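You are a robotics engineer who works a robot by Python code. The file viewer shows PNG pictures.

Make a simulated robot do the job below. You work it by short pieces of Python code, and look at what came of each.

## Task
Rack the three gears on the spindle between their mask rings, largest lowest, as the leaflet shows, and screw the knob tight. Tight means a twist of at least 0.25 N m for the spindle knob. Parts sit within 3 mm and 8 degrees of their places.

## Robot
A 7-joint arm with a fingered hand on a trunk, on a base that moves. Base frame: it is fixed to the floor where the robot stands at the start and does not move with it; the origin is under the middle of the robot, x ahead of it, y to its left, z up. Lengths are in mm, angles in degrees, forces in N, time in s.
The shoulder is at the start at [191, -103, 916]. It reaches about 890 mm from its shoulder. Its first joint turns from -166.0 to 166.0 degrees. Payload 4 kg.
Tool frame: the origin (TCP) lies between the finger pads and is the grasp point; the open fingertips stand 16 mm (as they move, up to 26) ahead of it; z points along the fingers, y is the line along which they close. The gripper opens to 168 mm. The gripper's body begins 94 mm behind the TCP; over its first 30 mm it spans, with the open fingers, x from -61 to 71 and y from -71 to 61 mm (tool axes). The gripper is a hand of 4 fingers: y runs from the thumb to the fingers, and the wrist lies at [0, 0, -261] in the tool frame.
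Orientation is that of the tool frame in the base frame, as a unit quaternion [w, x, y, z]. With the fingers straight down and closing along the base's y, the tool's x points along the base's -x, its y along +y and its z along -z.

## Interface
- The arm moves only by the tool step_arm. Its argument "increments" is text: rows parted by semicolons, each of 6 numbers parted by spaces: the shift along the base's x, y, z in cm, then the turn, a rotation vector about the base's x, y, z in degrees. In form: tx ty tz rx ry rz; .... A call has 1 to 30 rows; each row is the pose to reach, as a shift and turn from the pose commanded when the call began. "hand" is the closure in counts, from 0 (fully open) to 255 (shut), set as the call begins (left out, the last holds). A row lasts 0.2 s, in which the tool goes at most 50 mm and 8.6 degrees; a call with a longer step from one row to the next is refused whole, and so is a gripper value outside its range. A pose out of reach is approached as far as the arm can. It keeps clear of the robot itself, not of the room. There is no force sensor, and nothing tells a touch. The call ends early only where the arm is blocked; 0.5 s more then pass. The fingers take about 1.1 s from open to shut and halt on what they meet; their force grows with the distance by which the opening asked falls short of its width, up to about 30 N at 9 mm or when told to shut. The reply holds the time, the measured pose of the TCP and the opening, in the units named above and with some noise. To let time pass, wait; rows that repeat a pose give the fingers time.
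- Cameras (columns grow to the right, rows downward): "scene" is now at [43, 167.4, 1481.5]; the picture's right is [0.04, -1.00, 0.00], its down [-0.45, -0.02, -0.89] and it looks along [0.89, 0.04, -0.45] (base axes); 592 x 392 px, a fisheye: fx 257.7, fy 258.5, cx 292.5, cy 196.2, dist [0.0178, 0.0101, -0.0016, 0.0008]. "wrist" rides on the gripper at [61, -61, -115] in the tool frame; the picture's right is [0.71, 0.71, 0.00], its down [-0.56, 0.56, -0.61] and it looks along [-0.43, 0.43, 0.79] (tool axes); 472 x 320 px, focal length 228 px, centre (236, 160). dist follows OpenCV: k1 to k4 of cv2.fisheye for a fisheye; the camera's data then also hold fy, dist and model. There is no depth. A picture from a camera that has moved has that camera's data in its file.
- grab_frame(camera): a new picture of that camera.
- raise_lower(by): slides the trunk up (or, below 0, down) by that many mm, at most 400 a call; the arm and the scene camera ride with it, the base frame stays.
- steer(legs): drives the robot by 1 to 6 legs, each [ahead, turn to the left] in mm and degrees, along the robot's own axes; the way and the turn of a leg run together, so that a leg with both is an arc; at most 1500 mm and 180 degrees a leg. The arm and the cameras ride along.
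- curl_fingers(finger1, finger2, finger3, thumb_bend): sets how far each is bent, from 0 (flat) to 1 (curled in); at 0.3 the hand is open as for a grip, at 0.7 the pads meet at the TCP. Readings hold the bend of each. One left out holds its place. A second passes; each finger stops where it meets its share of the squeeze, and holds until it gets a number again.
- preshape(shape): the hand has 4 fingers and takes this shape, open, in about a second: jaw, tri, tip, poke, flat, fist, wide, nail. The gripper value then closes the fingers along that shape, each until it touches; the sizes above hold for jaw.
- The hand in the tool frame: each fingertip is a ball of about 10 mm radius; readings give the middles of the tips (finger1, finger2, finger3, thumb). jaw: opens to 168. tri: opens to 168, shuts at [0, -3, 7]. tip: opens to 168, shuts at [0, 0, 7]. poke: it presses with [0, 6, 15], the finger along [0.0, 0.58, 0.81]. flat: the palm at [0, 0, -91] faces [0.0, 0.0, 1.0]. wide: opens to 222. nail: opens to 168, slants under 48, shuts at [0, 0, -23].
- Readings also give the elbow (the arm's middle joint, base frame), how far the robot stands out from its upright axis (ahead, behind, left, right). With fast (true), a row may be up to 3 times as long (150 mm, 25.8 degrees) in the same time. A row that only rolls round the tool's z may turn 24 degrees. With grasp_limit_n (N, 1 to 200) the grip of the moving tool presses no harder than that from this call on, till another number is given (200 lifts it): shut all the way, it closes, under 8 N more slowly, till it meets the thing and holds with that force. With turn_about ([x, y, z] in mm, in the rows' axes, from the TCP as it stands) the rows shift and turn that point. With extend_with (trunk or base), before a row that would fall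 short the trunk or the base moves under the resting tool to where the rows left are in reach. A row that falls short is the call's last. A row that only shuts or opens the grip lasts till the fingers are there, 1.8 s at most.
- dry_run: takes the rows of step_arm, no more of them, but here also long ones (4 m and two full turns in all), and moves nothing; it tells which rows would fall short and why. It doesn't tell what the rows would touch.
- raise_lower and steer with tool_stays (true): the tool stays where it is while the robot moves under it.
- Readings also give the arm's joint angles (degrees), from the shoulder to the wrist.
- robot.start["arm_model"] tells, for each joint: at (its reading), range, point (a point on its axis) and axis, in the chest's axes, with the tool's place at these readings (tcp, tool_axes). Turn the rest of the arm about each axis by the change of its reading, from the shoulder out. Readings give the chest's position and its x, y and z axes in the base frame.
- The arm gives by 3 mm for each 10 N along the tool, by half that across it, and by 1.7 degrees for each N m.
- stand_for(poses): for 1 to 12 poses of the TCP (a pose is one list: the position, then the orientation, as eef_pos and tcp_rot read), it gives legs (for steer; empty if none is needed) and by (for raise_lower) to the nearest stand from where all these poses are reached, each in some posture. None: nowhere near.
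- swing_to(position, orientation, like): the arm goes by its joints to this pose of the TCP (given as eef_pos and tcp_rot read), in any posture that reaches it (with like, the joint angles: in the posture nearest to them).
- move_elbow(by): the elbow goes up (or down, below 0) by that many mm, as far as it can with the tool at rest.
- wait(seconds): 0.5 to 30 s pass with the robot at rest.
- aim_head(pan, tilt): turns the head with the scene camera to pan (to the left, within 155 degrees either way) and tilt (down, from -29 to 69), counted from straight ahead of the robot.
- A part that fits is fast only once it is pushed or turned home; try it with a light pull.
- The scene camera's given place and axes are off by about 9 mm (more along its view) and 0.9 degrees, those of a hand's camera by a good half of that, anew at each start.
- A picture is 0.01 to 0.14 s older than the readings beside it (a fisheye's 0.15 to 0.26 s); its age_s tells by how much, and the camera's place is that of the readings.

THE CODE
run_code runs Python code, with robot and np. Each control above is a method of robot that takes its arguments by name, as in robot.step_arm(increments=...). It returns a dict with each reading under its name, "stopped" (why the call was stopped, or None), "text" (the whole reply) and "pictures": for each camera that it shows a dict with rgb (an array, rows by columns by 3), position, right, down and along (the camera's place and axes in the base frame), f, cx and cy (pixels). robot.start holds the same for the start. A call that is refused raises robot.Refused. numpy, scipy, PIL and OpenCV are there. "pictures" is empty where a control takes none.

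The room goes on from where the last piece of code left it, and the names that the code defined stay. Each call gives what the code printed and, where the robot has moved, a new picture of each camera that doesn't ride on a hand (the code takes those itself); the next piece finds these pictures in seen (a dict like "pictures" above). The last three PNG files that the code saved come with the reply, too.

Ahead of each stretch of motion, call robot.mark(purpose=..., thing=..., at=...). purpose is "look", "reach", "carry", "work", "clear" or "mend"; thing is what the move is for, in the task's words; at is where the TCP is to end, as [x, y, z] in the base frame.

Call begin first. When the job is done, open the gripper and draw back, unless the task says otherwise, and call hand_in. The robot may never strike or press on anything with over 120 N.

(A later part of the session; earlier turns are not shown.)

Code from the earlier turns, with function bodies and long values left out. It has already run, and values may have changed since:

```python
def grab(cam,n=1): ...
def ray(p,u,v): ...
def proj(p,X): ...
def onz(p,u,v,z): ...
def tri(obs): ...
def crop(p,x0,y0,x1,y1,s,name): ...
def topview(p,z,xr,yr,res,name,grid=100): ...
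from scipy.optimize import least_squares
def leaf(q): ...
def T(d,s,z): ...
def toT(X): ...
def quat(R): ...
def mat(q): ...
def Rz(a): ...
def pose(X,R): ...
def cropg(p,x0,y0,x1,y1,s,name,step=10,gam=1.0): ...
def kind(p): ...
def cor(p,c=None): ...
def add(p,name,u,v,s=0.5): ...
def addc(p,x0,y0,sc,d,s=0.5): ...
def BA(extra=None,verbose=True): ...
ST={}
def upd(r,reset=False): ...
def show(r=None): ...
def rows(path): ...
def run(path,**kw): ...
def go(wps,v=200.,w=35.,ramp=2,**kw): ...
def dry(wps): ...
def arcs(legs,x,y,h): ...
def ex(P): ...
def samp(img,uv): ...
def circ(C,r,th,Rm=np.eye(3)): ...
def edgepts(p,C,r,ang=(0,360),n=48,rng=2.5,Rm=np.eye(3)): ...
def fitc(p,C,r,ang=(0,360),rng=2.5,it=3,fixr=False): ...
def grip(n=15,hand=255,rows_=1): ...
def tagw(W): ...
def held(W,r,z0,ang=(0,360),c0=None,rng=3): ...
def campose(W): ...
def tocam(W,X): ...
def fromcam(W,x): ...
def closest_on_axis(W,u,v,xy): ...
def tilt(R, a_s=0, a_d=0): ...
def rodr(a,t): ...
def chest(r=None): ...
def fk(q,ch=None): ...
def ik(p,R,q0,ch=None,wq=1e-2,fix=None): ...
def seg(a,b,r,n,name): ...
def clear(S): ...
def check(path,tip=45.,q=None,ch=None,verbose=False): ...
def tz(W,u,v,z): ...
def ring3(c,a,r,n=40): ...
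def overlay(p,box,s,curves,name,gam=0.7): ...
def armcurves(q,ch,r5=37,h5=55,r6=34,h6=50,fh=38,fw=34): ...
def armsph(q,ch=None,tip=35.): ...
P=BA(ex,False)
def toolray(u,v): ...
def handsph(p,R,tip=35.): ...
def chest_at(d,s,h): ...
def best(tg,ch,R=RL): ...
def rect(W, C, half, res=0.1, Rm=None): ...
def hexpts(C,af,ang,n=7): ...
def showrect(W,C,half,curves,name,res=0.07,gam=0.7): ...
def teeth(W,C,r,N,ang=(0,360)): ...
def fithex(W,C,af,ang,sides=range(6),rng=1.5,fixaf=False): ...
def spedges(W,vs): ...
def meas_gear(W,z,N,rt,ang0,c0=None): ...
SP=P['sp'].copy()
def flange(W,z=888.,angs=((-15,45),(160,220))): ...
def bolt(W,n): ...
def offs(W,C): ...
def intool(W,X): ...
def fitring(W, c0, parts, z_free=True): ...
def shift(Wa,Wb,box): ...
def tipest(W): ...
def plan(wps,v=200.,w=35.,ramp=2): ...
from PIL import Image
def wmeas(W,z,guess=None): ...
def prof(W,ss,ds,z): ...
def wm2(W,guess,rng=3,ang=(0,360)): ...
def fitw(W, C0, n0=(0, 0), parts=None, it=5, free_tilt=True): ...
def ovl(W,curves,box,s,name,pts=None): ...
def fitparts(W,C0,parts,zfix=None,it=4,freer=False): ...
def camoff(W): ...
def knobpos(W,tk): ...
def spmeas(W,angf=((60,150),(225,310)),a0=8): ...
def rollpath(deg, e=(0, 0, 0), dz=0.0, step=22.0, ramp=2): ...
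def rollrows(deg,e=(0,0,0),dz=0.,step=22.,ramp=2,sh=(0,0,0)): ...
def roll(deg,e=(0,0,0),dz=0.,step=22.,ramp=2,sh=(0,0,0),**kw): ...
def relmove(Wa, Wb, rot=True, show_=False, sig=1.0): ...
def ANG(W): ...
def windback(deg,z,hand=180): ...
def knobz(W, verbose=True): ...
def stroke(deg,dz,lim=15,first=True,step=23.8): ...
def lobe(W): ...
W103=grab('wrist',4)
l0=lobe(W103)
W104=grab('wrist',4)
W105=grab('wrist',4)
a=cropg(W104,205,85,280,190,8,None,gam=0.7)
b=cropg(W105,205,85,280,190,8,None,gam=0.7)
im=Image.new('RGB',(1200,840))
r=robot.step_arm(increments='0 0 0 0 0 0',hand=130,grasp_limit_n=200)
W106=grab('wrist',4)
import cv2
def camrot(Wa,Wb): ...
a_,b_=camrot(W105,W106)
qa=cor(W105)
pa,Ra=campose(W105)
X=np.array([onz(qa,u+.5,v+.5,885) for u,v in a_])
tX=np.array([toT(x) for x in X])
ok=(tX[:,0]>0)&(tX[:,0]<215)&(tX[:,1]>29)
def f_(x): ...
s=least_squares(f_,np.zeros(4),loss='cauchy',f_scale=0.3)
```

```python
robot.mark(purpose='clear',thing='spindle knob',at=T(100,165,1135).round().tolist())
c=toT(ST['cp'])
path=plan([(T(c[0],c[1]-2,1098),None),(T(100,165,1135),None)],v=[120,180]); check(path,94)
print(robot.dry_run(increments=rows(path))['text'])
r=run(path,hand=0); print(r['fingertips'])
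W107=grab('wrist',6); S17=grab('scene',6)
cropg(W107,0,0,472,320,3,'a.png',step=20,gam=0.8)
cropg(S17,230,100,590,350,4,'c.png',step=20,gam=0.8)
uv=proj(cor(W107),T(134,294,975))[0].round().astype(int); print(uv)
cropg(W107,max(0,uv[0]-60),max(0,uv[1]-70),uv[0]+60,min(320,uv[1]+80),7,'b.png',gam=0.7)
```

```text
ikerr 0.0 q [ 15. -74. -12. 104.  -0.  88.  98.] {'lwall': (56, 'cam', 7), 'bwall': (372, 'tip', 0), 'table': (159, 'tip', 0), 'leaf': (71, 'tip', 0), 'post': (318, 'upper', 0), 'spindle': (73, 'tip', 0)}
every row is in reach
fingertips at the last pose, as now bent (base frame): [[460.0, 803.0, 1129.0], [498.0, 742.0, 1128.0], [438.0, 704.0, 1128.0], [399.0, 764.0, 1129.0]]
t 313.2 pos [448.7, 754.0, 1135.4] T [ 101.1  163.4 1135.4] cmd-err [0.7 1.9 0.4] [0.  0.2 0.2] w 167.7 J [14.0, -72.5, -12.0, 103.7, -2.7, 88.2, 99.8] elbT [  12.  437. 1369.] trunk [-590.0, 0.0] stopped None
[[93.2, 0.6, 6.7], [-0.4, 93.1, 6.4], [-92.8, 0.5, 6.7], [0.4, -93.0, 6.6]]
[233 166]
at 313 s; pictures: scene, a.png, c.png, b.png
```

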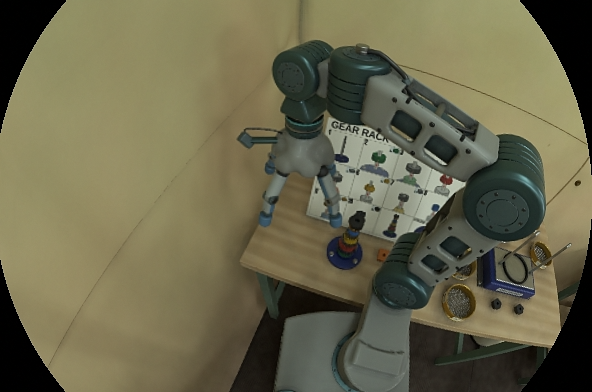

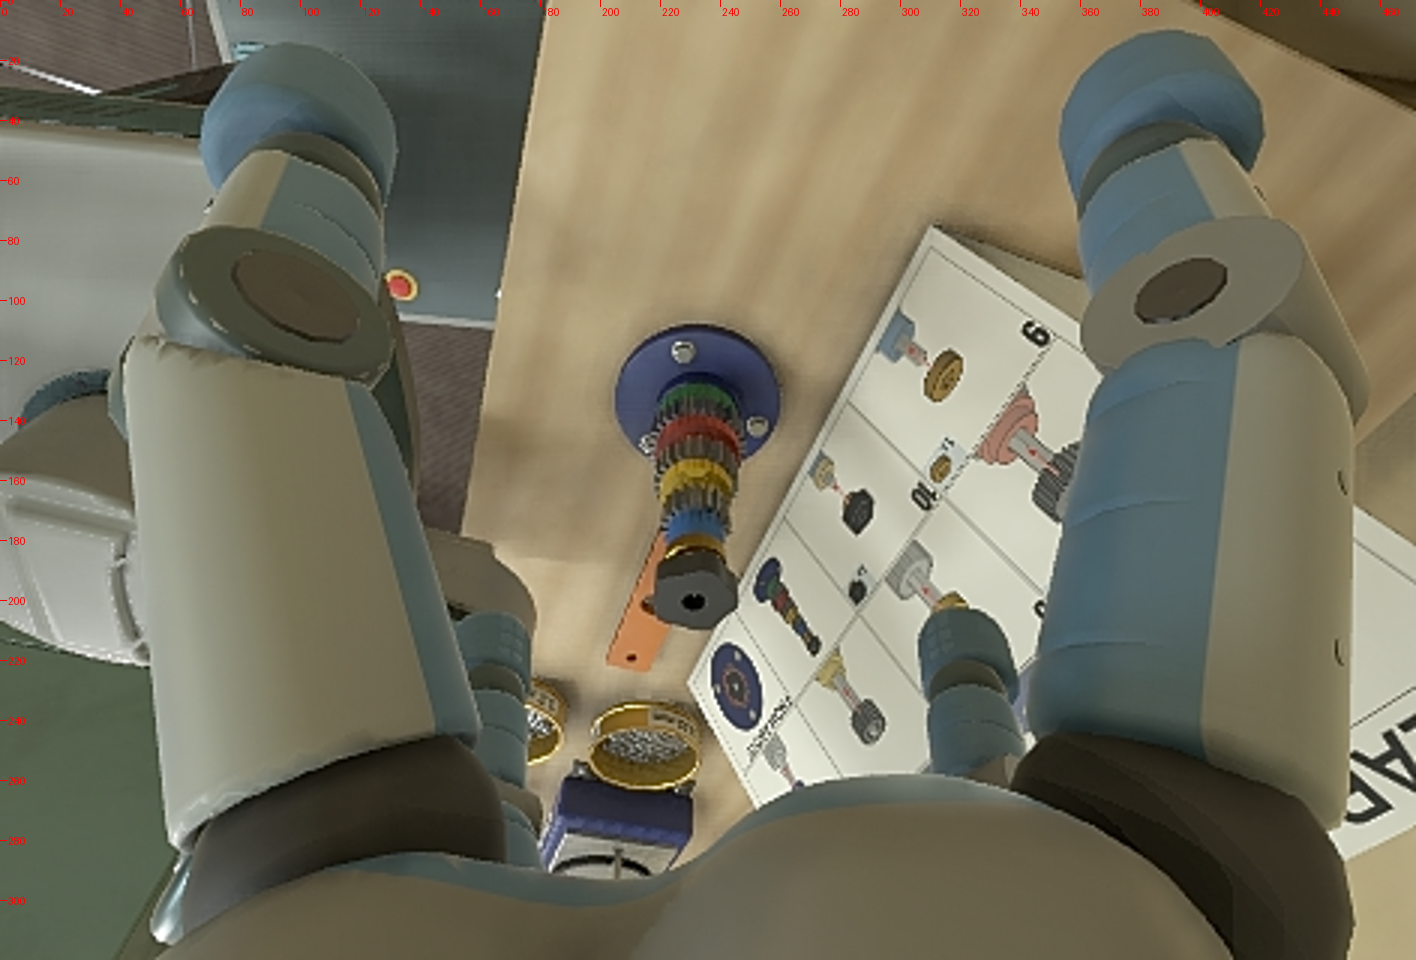

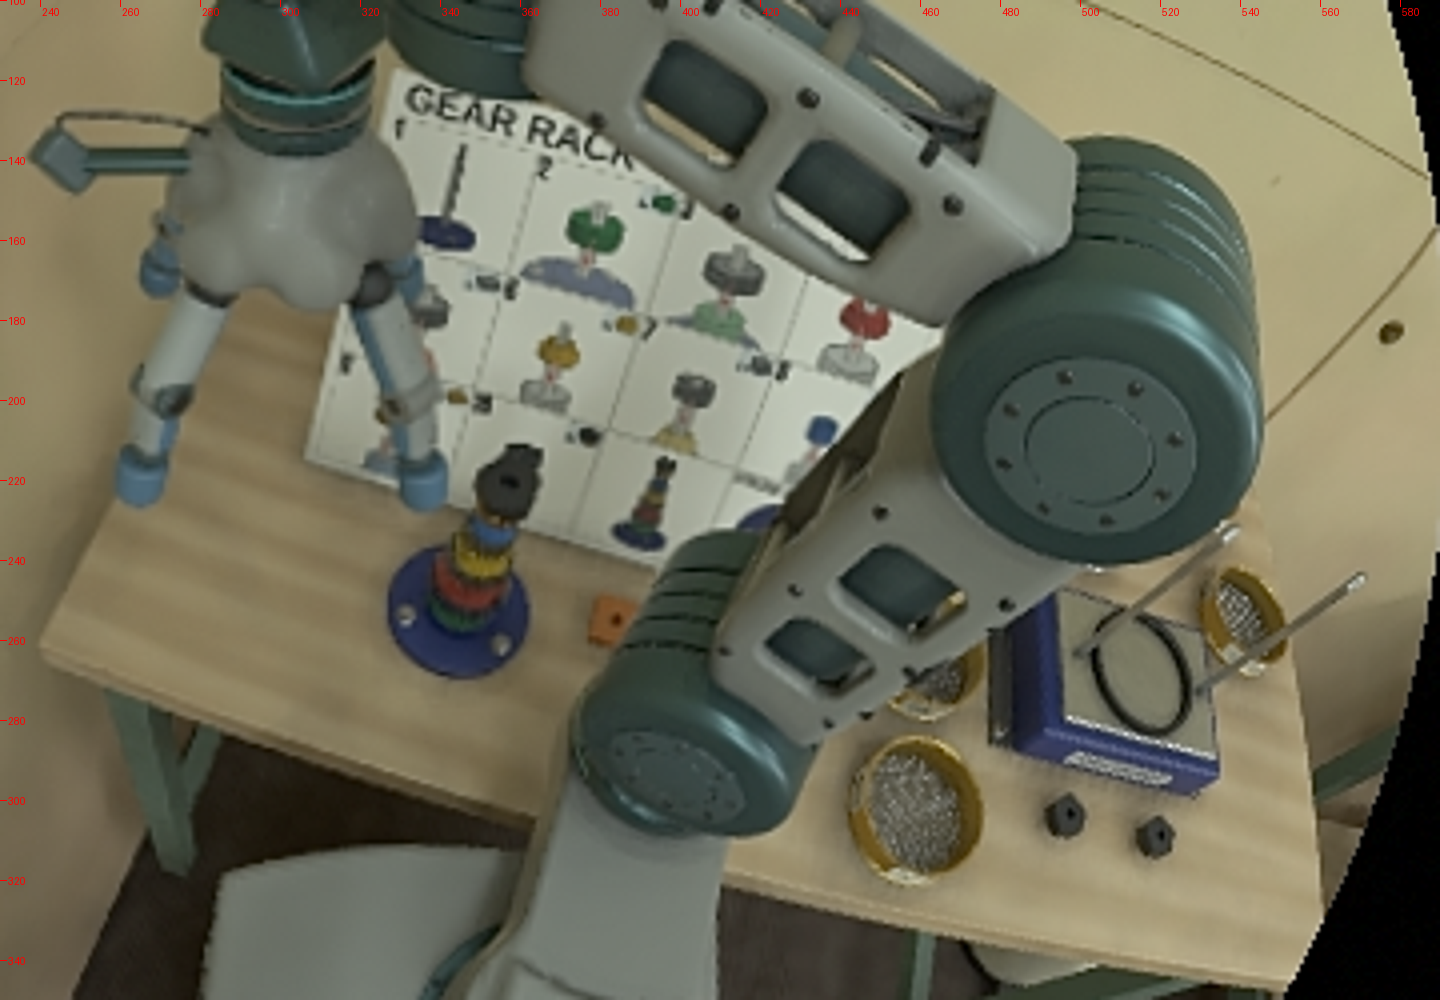

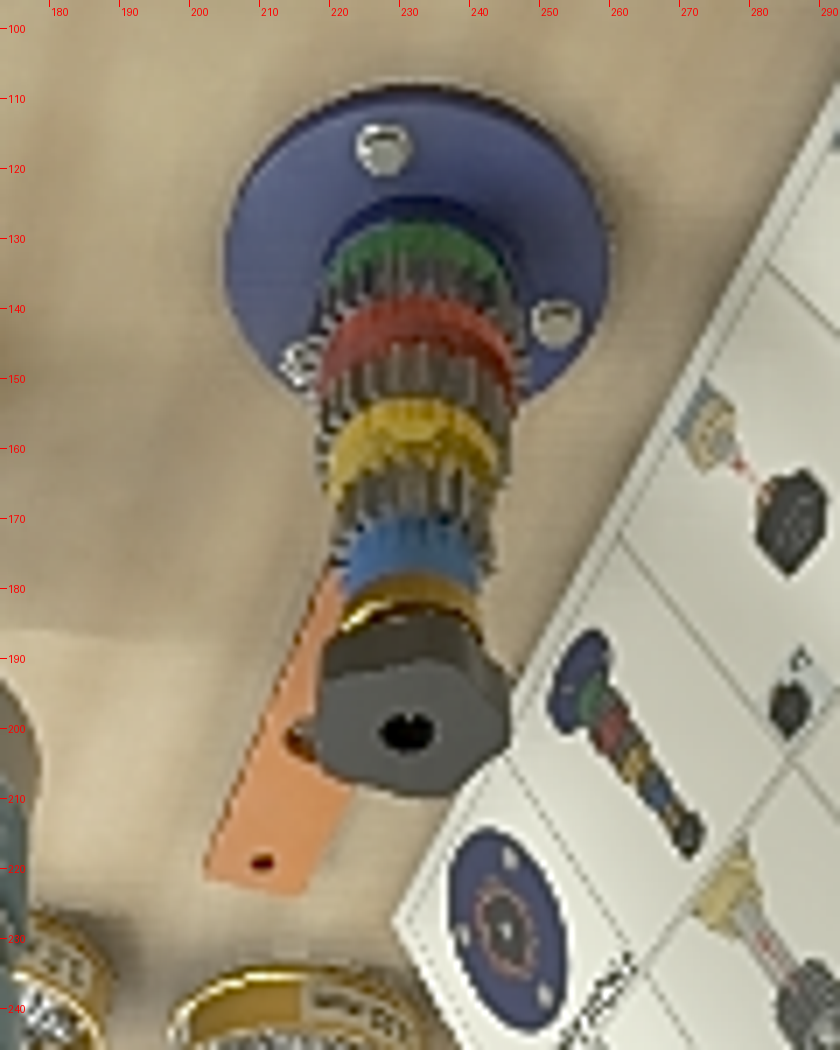

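```python
f=flange(W107,angs=ANG(W107)); print('flange',f)
pa,_=campose(W107); a=np.degrees(np.arctan2(pa[1]-SP[1],pa[0]-SP[0]))
C,rk,res,px=fitc(W107,onz(cor(W107),231.3,200.7,1050),5.4,rng=1.5)
Cw,_,r2,_=fitparts(W107,T(f[0][0],f[0][1],1021),[(15.05,0.6,(a-40,a+40))],zfix=1021)
for nm,A_ in (('flange',T(f[0][0],f[0][1],0)),('washer',Cw)):
    ray=C-pa; t=((A_-pa)[:2]@ray[:2])/(ray[:2]@ray[:2]); print('knob top by',nm,toT(pa+t*ray).round(1),'expected 1049.3')
for n,(u,v) in {'kB':(519.6,308.7),'kC':(497.3,303.3)}.items(): print(n,tz(S17,u,v,900.3),'start',toT(P[n]).round(1))
print('bar',tz(W107,210.3,219.2,889.4),'start',toT(P['barR']).round(1),'leaflet corner',tz(W107,311,75,882.3),'start',toT(P['leafBL']).round(1))
```

```text
flange (array([131.47, 290.41]), np.float64(52.05), np.float64(0.34))
knob top by flange [ 132.1  290.2 1052.5] expected 1049.3
knob top by washer [ 132.8  292.7 1050.2] expected 1049.3
Traceback (most recent call last):
  File "code149", line 7, in <module>
    for n,(u,v) in {'kB':(519.6,308.7),'kC':(497.3,303.3)}.items(): print(n,tz(S17,u,v,900.3),'start',toT(P[n]).round(1))
                                                                            ~~^^^^^^^^^^^^^^^
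  File "code31", line 3, in tz
    def tz(W,u,v,z): return toT(onz(cor(W),u,v,z)).round(1)
                                ~~~^^^^^^^^^^^^^^
  File "code2", line 27, in onz
    d=ray(p,u,v); return p['position']+d*(z-p['position'][2])/d[2]
TypeError: 'numpy.ndarray' object is not callable
at 313 s; pictures: none, as the robot has not moved
```

```python
import linecache, ast
src=''.join(linecache.getlines('code2'))
for node in ast.parse(src).body:
    if isinstance(node,ast.FunctionDef) and node.name=='ray': exec(ast.get_source_segment(src,node),globals())
for n,(u,v) in {'kB':(519.6,308.7),'kC':(497.3,303.3)}.items(): print(n,tz(S17,u,v,900.3),'start',toT(P[n]).round(1))
print('bar',tz(W107,210.3,219.2,889.4),'start',toT(P['barR']).round(1),'leaflet corner',tz(W107,311,75,882.3),'start',toT(P['leafBL']).round(1))
```

```text
kB [ 94.1 901.9 900.3] start [ 95.4 904.7 900.1]
kC [ 95.7 803.5 900.3] start [ 94.9 804.9 900.3]
bar [155.8 544.5 889.4] start [158.2 547.4 889.4] leaflet corner [216.7 146.8 882.3] start [218.5 149.4 882.3]
at 313 s; pictures: none, as the robot has not moved
```

Request:
hand_in()

```text
Handed in.
```

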